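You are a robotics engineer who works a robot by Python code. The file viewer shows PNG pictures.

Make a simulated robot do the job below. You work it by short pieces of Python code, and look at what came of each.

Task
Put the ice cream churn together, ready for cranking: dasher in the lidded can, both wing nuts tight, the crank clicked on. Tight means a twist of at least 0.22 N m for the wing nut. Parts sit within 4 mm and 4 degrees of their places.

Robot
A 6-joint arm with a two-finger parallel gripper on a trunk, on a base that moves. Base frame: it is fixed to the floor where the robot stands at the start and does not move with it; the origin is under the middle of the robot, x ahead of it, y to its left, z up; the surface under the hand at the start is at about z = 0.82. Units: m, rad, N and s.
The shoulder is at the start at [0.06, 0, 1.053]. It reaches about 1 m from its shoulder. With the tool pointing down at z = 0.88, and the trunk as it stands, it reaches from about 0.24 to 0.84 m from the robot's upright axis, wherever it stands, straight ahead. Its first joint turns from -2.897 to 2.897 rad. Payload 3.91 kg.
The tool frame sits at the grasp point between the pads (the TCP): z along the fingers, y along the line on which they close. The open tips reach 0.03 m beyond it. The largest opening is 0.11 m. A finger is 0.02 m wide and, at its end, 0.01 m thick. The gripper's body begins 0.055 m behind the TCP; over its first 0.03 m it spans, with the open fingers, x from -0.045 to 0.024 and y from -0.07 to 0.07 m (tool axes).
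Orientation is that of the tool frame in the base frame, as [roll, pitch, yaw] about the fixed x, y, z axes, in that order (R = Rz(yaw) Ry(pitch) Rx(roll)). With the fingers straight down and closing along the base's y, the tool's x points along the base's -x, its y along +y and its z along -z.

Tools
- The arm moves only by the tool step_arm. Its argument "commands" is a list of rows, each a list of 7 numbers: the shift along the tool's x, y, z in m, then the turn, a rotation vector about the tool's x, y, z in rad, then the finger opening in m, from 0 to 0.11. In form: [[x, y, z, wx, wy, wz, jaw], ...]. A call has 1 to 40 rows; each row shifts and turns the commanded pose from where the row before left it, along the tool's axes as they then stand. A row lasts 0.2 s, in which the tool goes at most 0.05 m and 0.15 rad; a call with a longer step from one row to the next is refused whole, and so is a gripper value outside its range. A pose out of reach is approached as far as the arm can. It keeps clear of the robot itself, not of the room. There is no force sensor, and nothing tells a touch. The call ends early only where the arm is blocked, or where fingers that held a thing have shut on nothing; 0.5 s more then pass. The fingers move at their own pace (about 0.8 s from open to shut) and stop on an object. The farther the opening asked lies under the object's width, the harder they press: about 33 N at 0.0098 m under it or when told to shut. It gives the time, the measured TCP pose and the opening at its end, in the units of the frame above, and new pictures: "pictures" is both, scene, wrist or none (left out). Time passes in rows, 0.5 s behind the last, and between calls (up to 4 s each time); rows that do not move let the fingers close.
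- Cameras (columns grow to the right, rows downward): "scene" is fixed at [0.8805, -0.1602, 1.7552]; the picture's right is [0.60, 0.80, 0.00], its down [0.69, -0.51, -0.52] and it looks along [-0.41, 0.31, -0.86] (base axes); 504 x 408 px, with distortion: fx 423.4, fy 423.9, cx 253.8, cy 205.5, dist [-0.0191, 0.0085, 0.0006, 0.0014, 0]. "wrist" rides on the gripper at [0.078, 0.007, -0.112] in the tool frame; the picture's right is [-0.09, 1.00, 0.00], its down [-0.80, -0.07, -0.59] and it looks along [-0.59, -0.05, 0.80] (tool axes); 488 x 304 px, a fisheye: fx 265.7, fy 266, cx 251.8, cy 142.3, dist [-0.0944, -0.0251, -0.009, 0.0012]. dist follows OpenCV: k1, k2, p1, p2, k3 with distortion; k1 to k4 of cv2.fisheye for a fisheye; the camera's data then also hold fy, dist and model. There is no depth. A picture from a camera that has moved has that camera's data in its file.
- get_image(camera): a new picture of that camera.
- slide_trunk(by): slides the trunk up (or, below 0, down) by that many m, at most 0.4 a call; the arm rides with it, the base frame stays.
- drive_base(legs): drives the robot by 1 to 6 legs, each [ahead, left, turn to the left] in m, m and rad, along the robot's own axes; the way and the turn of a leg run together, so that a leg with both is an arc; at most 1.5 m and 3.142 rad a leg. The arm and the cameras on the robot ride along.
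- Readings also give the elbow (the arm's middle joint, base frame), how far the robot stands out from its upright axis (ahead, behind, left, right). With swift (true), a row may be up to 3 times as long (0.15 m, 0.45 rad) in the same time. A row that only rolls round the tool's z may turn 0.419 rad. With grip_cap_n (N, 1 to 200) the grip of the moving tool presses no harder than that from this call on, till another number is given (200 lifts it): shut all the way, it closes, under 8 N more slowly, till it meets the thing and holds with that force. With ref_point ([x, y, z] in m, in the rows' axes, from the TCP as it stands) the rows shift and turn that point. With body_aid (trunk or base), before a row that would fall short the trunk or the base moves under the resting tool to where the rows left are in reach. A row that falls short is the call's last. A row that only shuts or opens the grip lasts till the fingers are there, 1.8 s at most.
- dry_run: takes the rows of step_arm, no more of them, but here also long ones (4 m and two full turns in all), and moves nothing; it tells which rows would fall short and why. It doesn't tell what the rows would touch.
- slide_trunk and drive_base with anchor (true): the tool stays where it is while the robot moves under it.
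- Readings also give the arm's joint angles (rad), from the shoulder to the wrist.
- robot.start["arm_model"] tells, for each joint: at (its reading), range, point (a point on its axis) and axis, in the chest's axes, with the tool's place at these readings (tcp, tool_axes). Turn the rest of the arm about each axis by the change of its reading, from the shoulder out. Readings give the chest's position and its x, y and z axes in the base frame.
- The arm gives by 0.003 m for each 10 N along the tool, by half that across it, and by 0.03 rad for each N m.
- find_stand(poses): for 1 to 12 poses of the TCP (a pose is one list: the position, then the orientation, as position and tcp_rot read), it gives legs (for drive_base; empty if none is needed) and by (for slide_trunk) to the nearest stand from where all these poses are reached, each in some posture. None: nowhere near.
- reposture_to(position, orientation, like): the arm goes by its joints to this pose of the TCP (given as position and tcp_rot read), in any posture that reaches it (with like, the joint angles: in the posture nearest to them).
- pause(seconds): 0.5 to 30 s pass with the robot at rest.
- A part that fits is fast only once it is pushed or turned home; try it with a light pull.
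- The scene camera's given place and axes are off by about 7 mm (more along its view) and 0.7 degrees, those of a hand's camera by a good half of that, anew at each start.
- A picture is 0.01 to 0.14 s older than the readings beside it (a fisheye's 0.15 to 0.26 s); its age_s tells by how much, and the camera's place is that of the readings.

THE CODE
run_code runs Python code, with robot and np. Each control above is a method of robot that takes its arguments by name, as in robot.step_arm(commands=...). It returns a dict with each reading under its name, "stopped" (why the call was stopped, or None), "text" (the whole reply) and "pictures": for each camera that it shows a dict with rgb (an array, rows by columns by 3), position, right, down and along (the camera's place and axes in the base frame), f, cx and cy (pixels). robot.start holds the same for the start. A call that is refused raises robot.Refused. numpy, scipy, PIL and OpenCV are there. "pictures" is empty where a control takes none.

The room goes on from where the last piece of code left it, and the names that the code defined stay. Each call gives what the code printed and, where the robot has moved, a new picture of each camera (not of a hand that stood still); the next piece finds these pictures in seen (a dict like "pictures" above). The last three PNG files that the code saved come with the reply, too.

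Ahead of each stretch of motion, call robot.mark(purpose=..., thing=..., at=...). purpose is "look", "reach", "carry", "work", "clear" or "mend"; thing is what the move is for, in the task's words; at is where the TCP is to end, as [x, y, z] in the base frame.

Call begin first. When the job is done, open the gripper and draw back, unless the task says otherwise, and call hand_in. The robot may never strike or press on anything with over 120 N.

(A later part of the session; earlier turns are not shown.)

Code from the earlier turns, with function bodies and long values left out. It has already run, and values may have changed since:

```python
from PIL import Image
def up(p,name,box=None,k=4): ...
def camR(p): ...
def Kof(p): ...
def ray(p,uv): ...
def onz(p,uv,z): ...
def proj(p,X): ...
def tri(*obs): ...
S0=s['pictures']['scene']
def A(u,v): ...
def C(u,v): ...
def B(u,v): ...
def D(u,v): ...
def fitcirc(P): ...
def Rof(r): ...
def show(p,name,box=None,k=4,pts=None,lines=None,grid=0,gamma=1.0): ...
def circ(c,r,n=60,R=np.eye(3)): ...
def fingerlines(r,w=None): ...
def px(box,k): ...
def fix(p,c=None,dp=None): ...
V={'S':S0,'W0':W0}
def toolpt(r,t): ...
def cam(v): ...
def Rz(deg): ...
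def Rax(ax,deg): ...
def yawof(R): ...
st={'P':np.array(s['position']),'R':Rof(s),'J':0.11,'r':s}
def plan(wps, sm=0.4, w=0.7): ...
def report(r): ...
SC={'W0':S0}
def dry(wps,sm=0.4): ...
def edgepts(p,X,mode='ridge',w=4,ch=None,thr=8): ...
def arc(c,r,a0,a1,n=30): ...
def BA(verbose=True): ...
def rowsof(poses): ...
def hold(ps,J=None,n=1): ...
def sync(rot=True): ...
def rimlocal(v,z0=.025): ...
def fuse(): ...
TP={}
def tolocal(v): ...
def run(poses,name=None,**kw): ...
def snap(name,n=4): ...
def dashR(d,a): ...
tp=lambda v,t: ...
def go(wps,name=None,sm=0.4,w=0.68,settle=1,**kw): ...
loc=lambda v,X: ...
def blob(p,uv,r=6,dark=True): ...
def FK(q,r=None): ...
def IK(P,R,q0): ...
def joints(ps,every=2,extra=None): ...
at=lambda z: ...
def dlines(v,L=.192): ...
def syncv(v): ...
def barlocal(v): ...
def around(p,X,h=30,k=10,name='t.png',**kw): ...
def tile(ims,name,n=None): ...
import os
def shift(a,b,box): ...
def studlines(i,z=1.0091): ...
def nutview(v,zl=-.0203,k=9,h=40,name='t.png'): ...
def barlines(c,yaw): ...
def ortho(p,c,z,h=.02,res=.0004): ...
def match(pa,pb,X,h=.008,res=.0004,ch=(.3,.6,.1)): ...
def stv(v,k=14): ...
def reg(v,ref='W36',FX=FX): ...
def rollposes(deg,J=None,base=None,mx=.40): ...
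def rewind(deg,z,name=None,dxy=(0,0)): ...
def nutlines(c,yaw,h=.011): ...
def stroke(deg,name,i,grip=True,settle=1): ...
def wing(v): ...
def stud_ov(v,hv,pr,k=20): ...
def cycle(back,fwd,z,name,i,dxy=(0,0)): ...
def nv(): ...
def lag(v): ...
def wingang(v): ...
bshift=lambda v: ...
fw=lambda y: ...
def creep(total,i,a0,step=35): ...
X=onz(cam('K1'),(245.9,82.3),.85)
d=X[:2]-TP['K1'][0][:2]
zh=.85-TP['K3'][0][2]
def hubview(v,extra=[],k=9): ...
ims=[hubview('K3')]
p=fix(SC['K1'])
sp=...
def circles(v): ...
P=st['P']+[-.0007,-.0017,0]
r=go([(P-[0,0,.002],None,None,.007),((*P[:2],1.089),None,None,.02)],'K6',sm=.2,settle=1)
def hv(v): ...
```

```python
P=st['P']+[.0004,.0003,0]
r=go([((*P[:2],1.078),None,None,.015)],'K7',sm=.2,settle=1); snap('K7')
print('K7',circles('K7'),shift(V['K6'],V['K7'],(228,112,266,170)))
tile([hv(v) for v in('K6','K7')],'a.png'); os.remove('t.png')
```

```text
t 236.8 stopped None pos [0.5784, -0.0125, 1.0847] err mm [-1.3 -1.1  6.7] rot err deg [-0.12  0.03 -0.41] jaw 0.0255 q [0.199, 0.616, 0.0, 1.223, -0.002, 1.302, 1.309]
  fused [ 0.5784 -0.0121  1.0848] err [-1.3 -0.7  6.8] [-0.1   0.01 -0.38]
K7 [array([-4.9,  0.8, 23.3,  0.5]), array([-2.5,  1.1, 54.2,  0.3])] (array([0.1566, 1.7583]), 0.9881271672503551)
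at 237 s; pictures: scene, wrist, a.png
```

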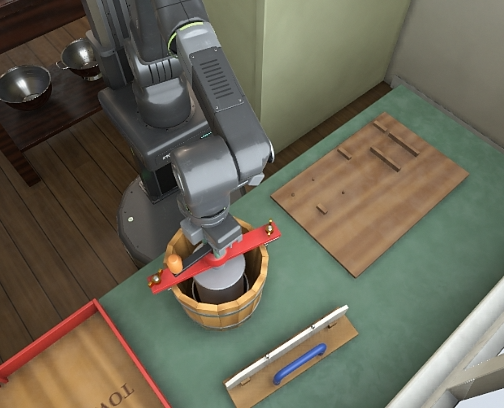

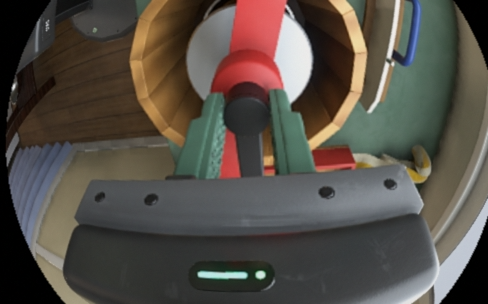

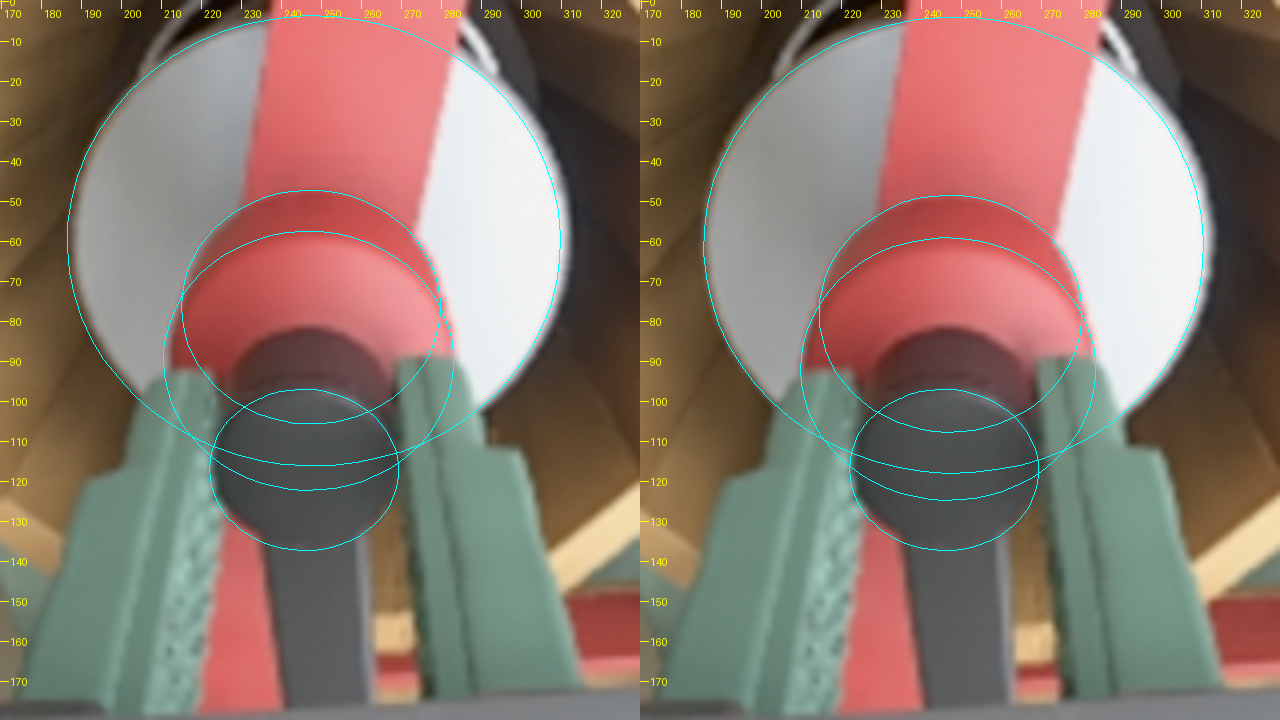

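```python
r=go([((*P[:2],1.0885),None,None,.015)],'K8',sm=.2,settle=2); snap('K8')
print('K8',circles('K8'))
def zoomof(a,b):
    # spread of the bucket's rim in the wrist picture tells the hand's height above it
    l=shift(V[a],V[b],(120,20,180,110))[0]; r_=shift(V[a],V[b],(325,20,375,110))[0]; return np.round([l[0],r_[0],l[1],r_[1]],2)
print('K6>K7',zoomof('K6','K7'),'K7>K8',zoomof('K7','K8'))
print('knob',shift(SC['K6'],SC['K7'],(166,254,185,276)),shift(SC['K7'],SC['K8'],(166,254,185,276)),'bucket',shift(SC['K7'],SC['K8'],(185,306,250,330)))
tile([hv(v) for v in('K7','K8')],'a.png'); os.remove('t.png')
```

```text
t 238.3 stopped None pos [0.5784, -0.0125, 1.0847] err mm [-1.3 -1.1 -3.8] rot err deg [-0.12  0.03 -0.41] jaw 0.0255 q [0.197, 0.611, 0.0, 1.227, -0.002, 1.302, 1.311]
  fused [ 0.5784 -0.0121  1.0848] err [-1.3 -0.7 -3.7] [-0.1   0.03 -0.38]
K8 [array([-4.8,  0.8, 23.3,  0.5]), array([-2.5,  1.1, 54.2,  0.3])]
K6>K7 [-3.    1.7   1.41  0.89] K7>K8 [0.02 0.03 0.01 0.01]
knob (array([0.2885, 1.0351]), 0.9933272984401055) (array([-0.0049,  0.0121]), 0.9997745536439534) bucket (array([-0.0047,  0.0024]), 0.9994197473671902)
at 238 s; pictures: scene, wrist, a.png
```

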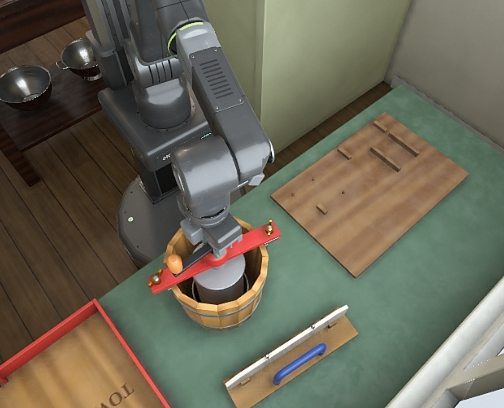

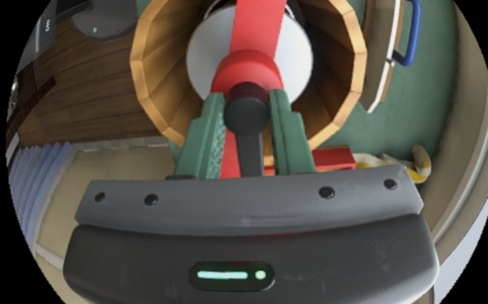

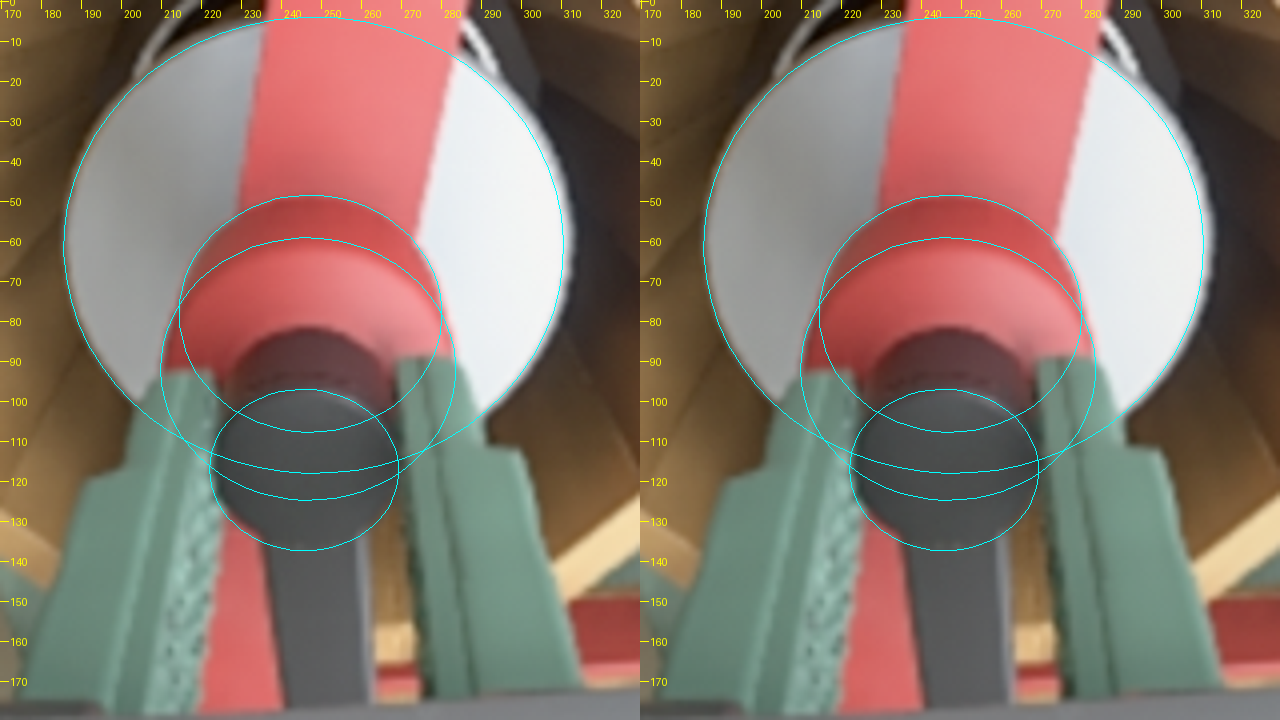

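```python
r=go([((*P[:2],1.0715),None,None,.02)],'K9',sm=.2,settle=1); snap('K9')
print('K8>K9',zoomof('K8','K9'),'knob',shift(SC['K8'],SC['K9'],(166,254,185,276)),'hub in hand',shift(V['K8'],V['K9'],(226,76,266,100)))
tile([hv(v) for v in('K8','K9')],'a.png'); os.remove('t.png')
```

```text
t 239.9 stopped None pos [0.5782, -0.0119, 1.082] err mm [-1.5 -0.5 10.5] rot err deg [-0.22 -0.16 -0.3 ] jaw 0.0257 q [0.197, 0.618, 0.0, 1.227, -0.003, 1.293, 1.311]
  fused [ 0.5782 -0.0123  1.0819] err [-1.5 -0.9 10.4] [-0.27 -0.17 -0.25]
K8>K9 [-1.08  0.48  0.62  0.24] knob (array([-0.0125,  0.0007]), 0.9997376845640249) hub in hand (array([0.0247, 1.339 ]), 0.9960346574945631)
at 240 s; pictures: scene, wrist, a.png
```

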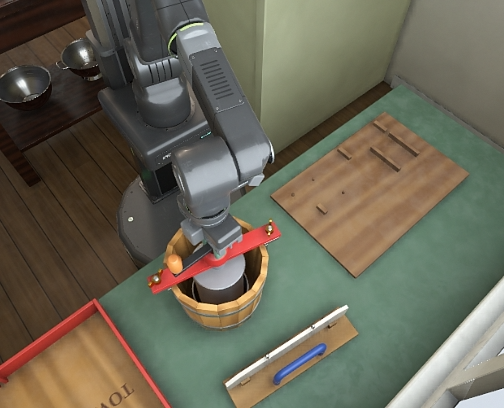

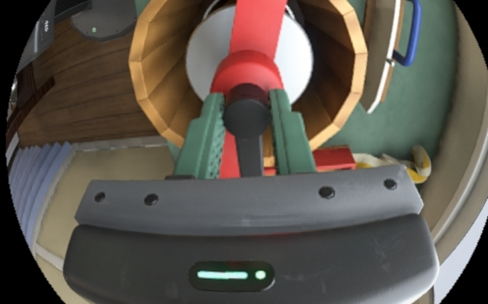

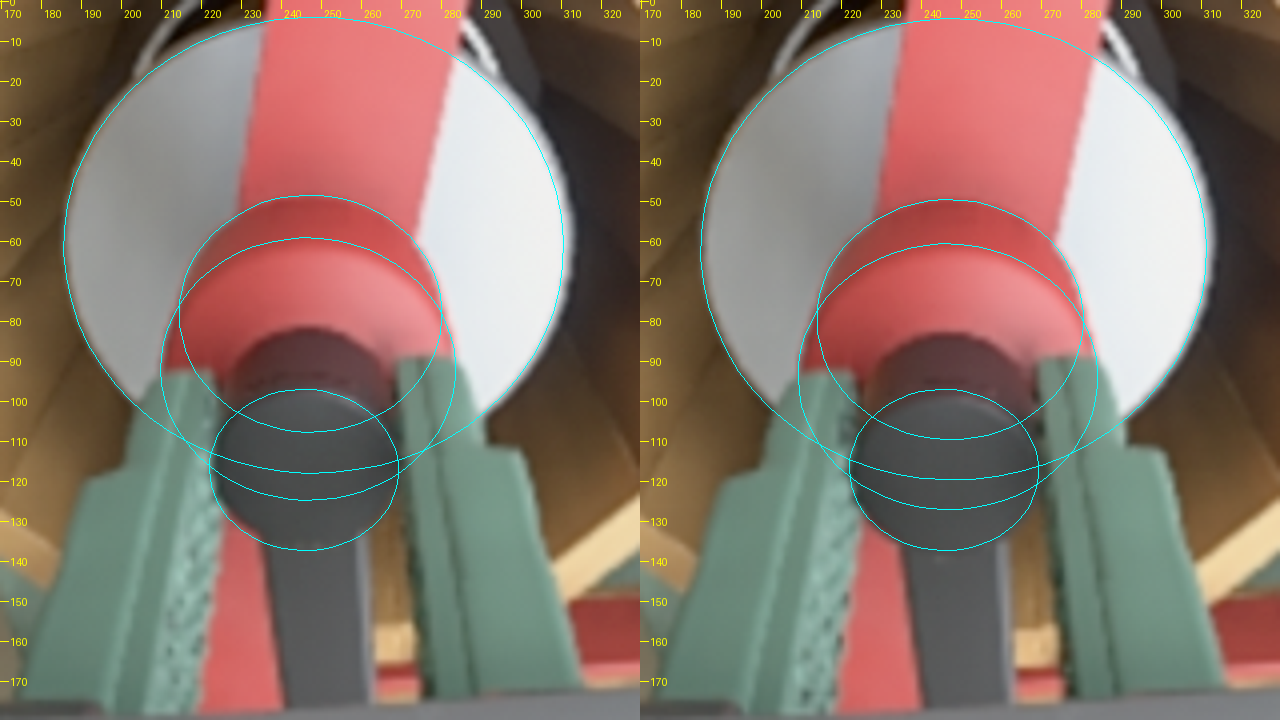

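```python
robot.mark(purpose='clear',thing='crank',at=[.5,.14,1.2])
P=st['P']
r=run(hold([(np.r_[P[:2],1.078],st['R'],0.),(np.r_[P[:2],1.0832],st['R'],0.)],.06,1))
if r['gripper_width']>.05:
    r=go([((P[0],P[1],1.15),None,.08,.1),((.5,.14,1.2),None,.11,.18)],'E1'); snap('E1')
    show(fix(SC['E1']),'a.png',(130,195,290,335),8)
    show(cam('E1'),'b.png',k=3)
    d=np.abs(SC['E1']['rgb'].astype(int)-S0['rgb']).max(2)
    tile([Image.fromarray(SC['E1']['rgb']).resize((1008,816)),Image.fromarray(np.clip(d*4,0,255).astype(np.uint8)).convert('RGB').resize((1008,816))],'c.png')
    print('knob',shift(SC['K9'],SC['E1'],(166,254,180,274)),'bucket',shift(S0,SC['E1'],(185,306,250,330)),'nuts',shift(SC['K1'],SC['E1'],(146,270,164,290)),shift(SC['K1'],SC['E1'],(261,217,278,238)))
```

```text
t 241.1 stopped None pos [0.5796, -0.0123, 1.0812] err mm [-0.1 -0.9 -2. ] rot err deg [-0.11 -0.04 -0.3 ] jaw 0.0606 q [0.197, 0.614, 0.0, 1.229, -0.003, 1.295, 1.311]
t 244.4 stopped None pos [0.4985, 0.1391, 1.1993] err mm [-1.5 -0.9 -0.7] rot err deg [ 0.11  0.1  -0.41] jaw 0.1096 q [-0.103, 0.297, 0.0, 1.342, 0.003, 1.504, 1.611]
  fused [0.4994 0.1386 1.1986] err [-0.6 -1.4 -1.4] [ 0.11  0.14 -0.36]
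knob (array([ 0.1878, -0.2917]), 0.9888424958191014) bucket (array([-0.0753,  0.3642]), 0.9813484198654264) nuts (array([-0.0229,  0.0289]), 0.9936282008849487) (array([ 0.0564, -0.0141]), 0.9631156758443202)
at 244 s; pictures: scene, wrist, a.png, b.png
```

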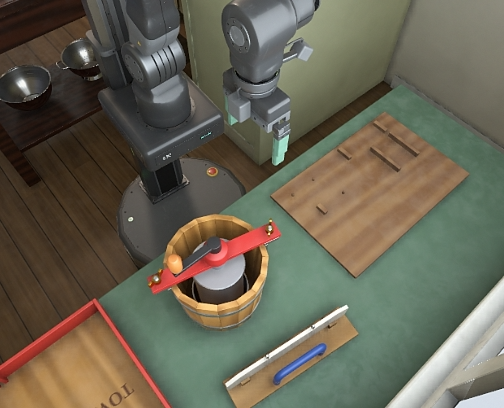

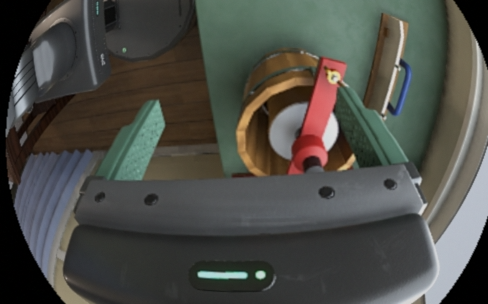

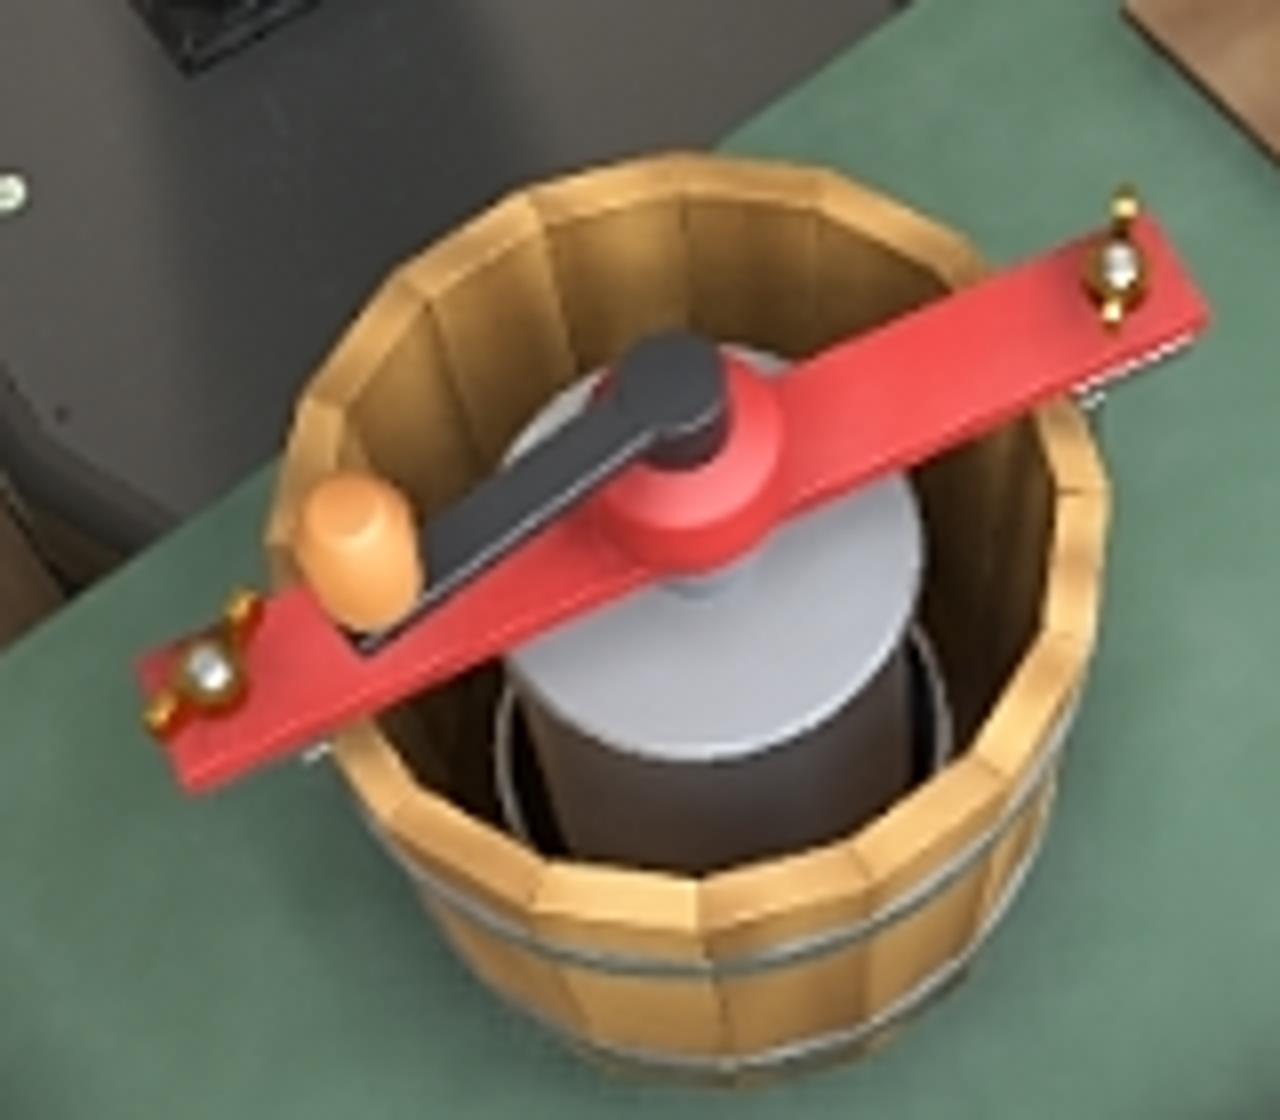

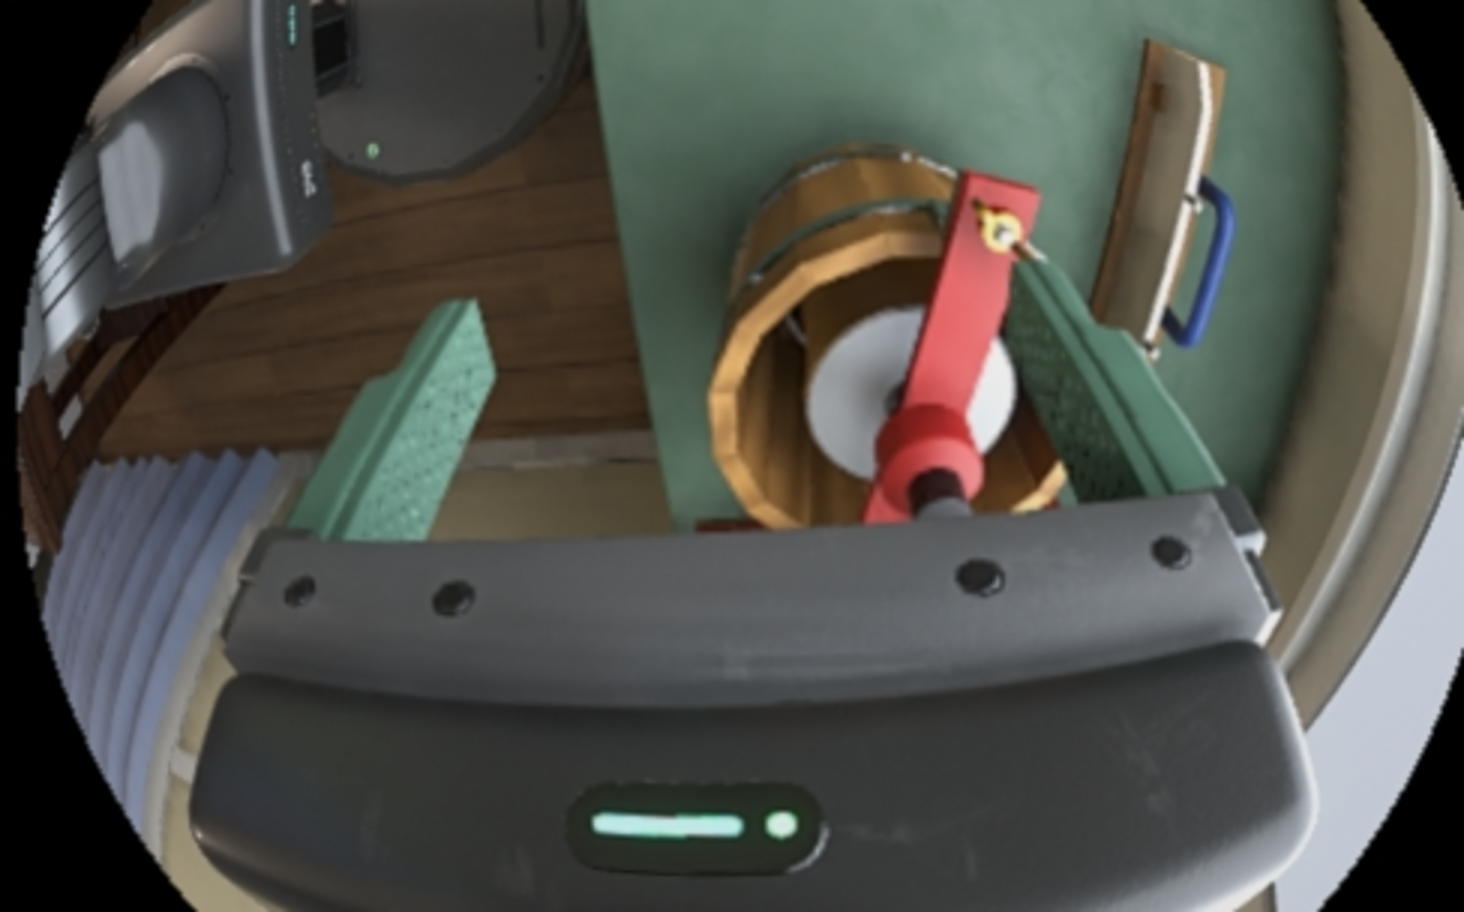

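Request:
hand_in()

```text
Handed in.
```

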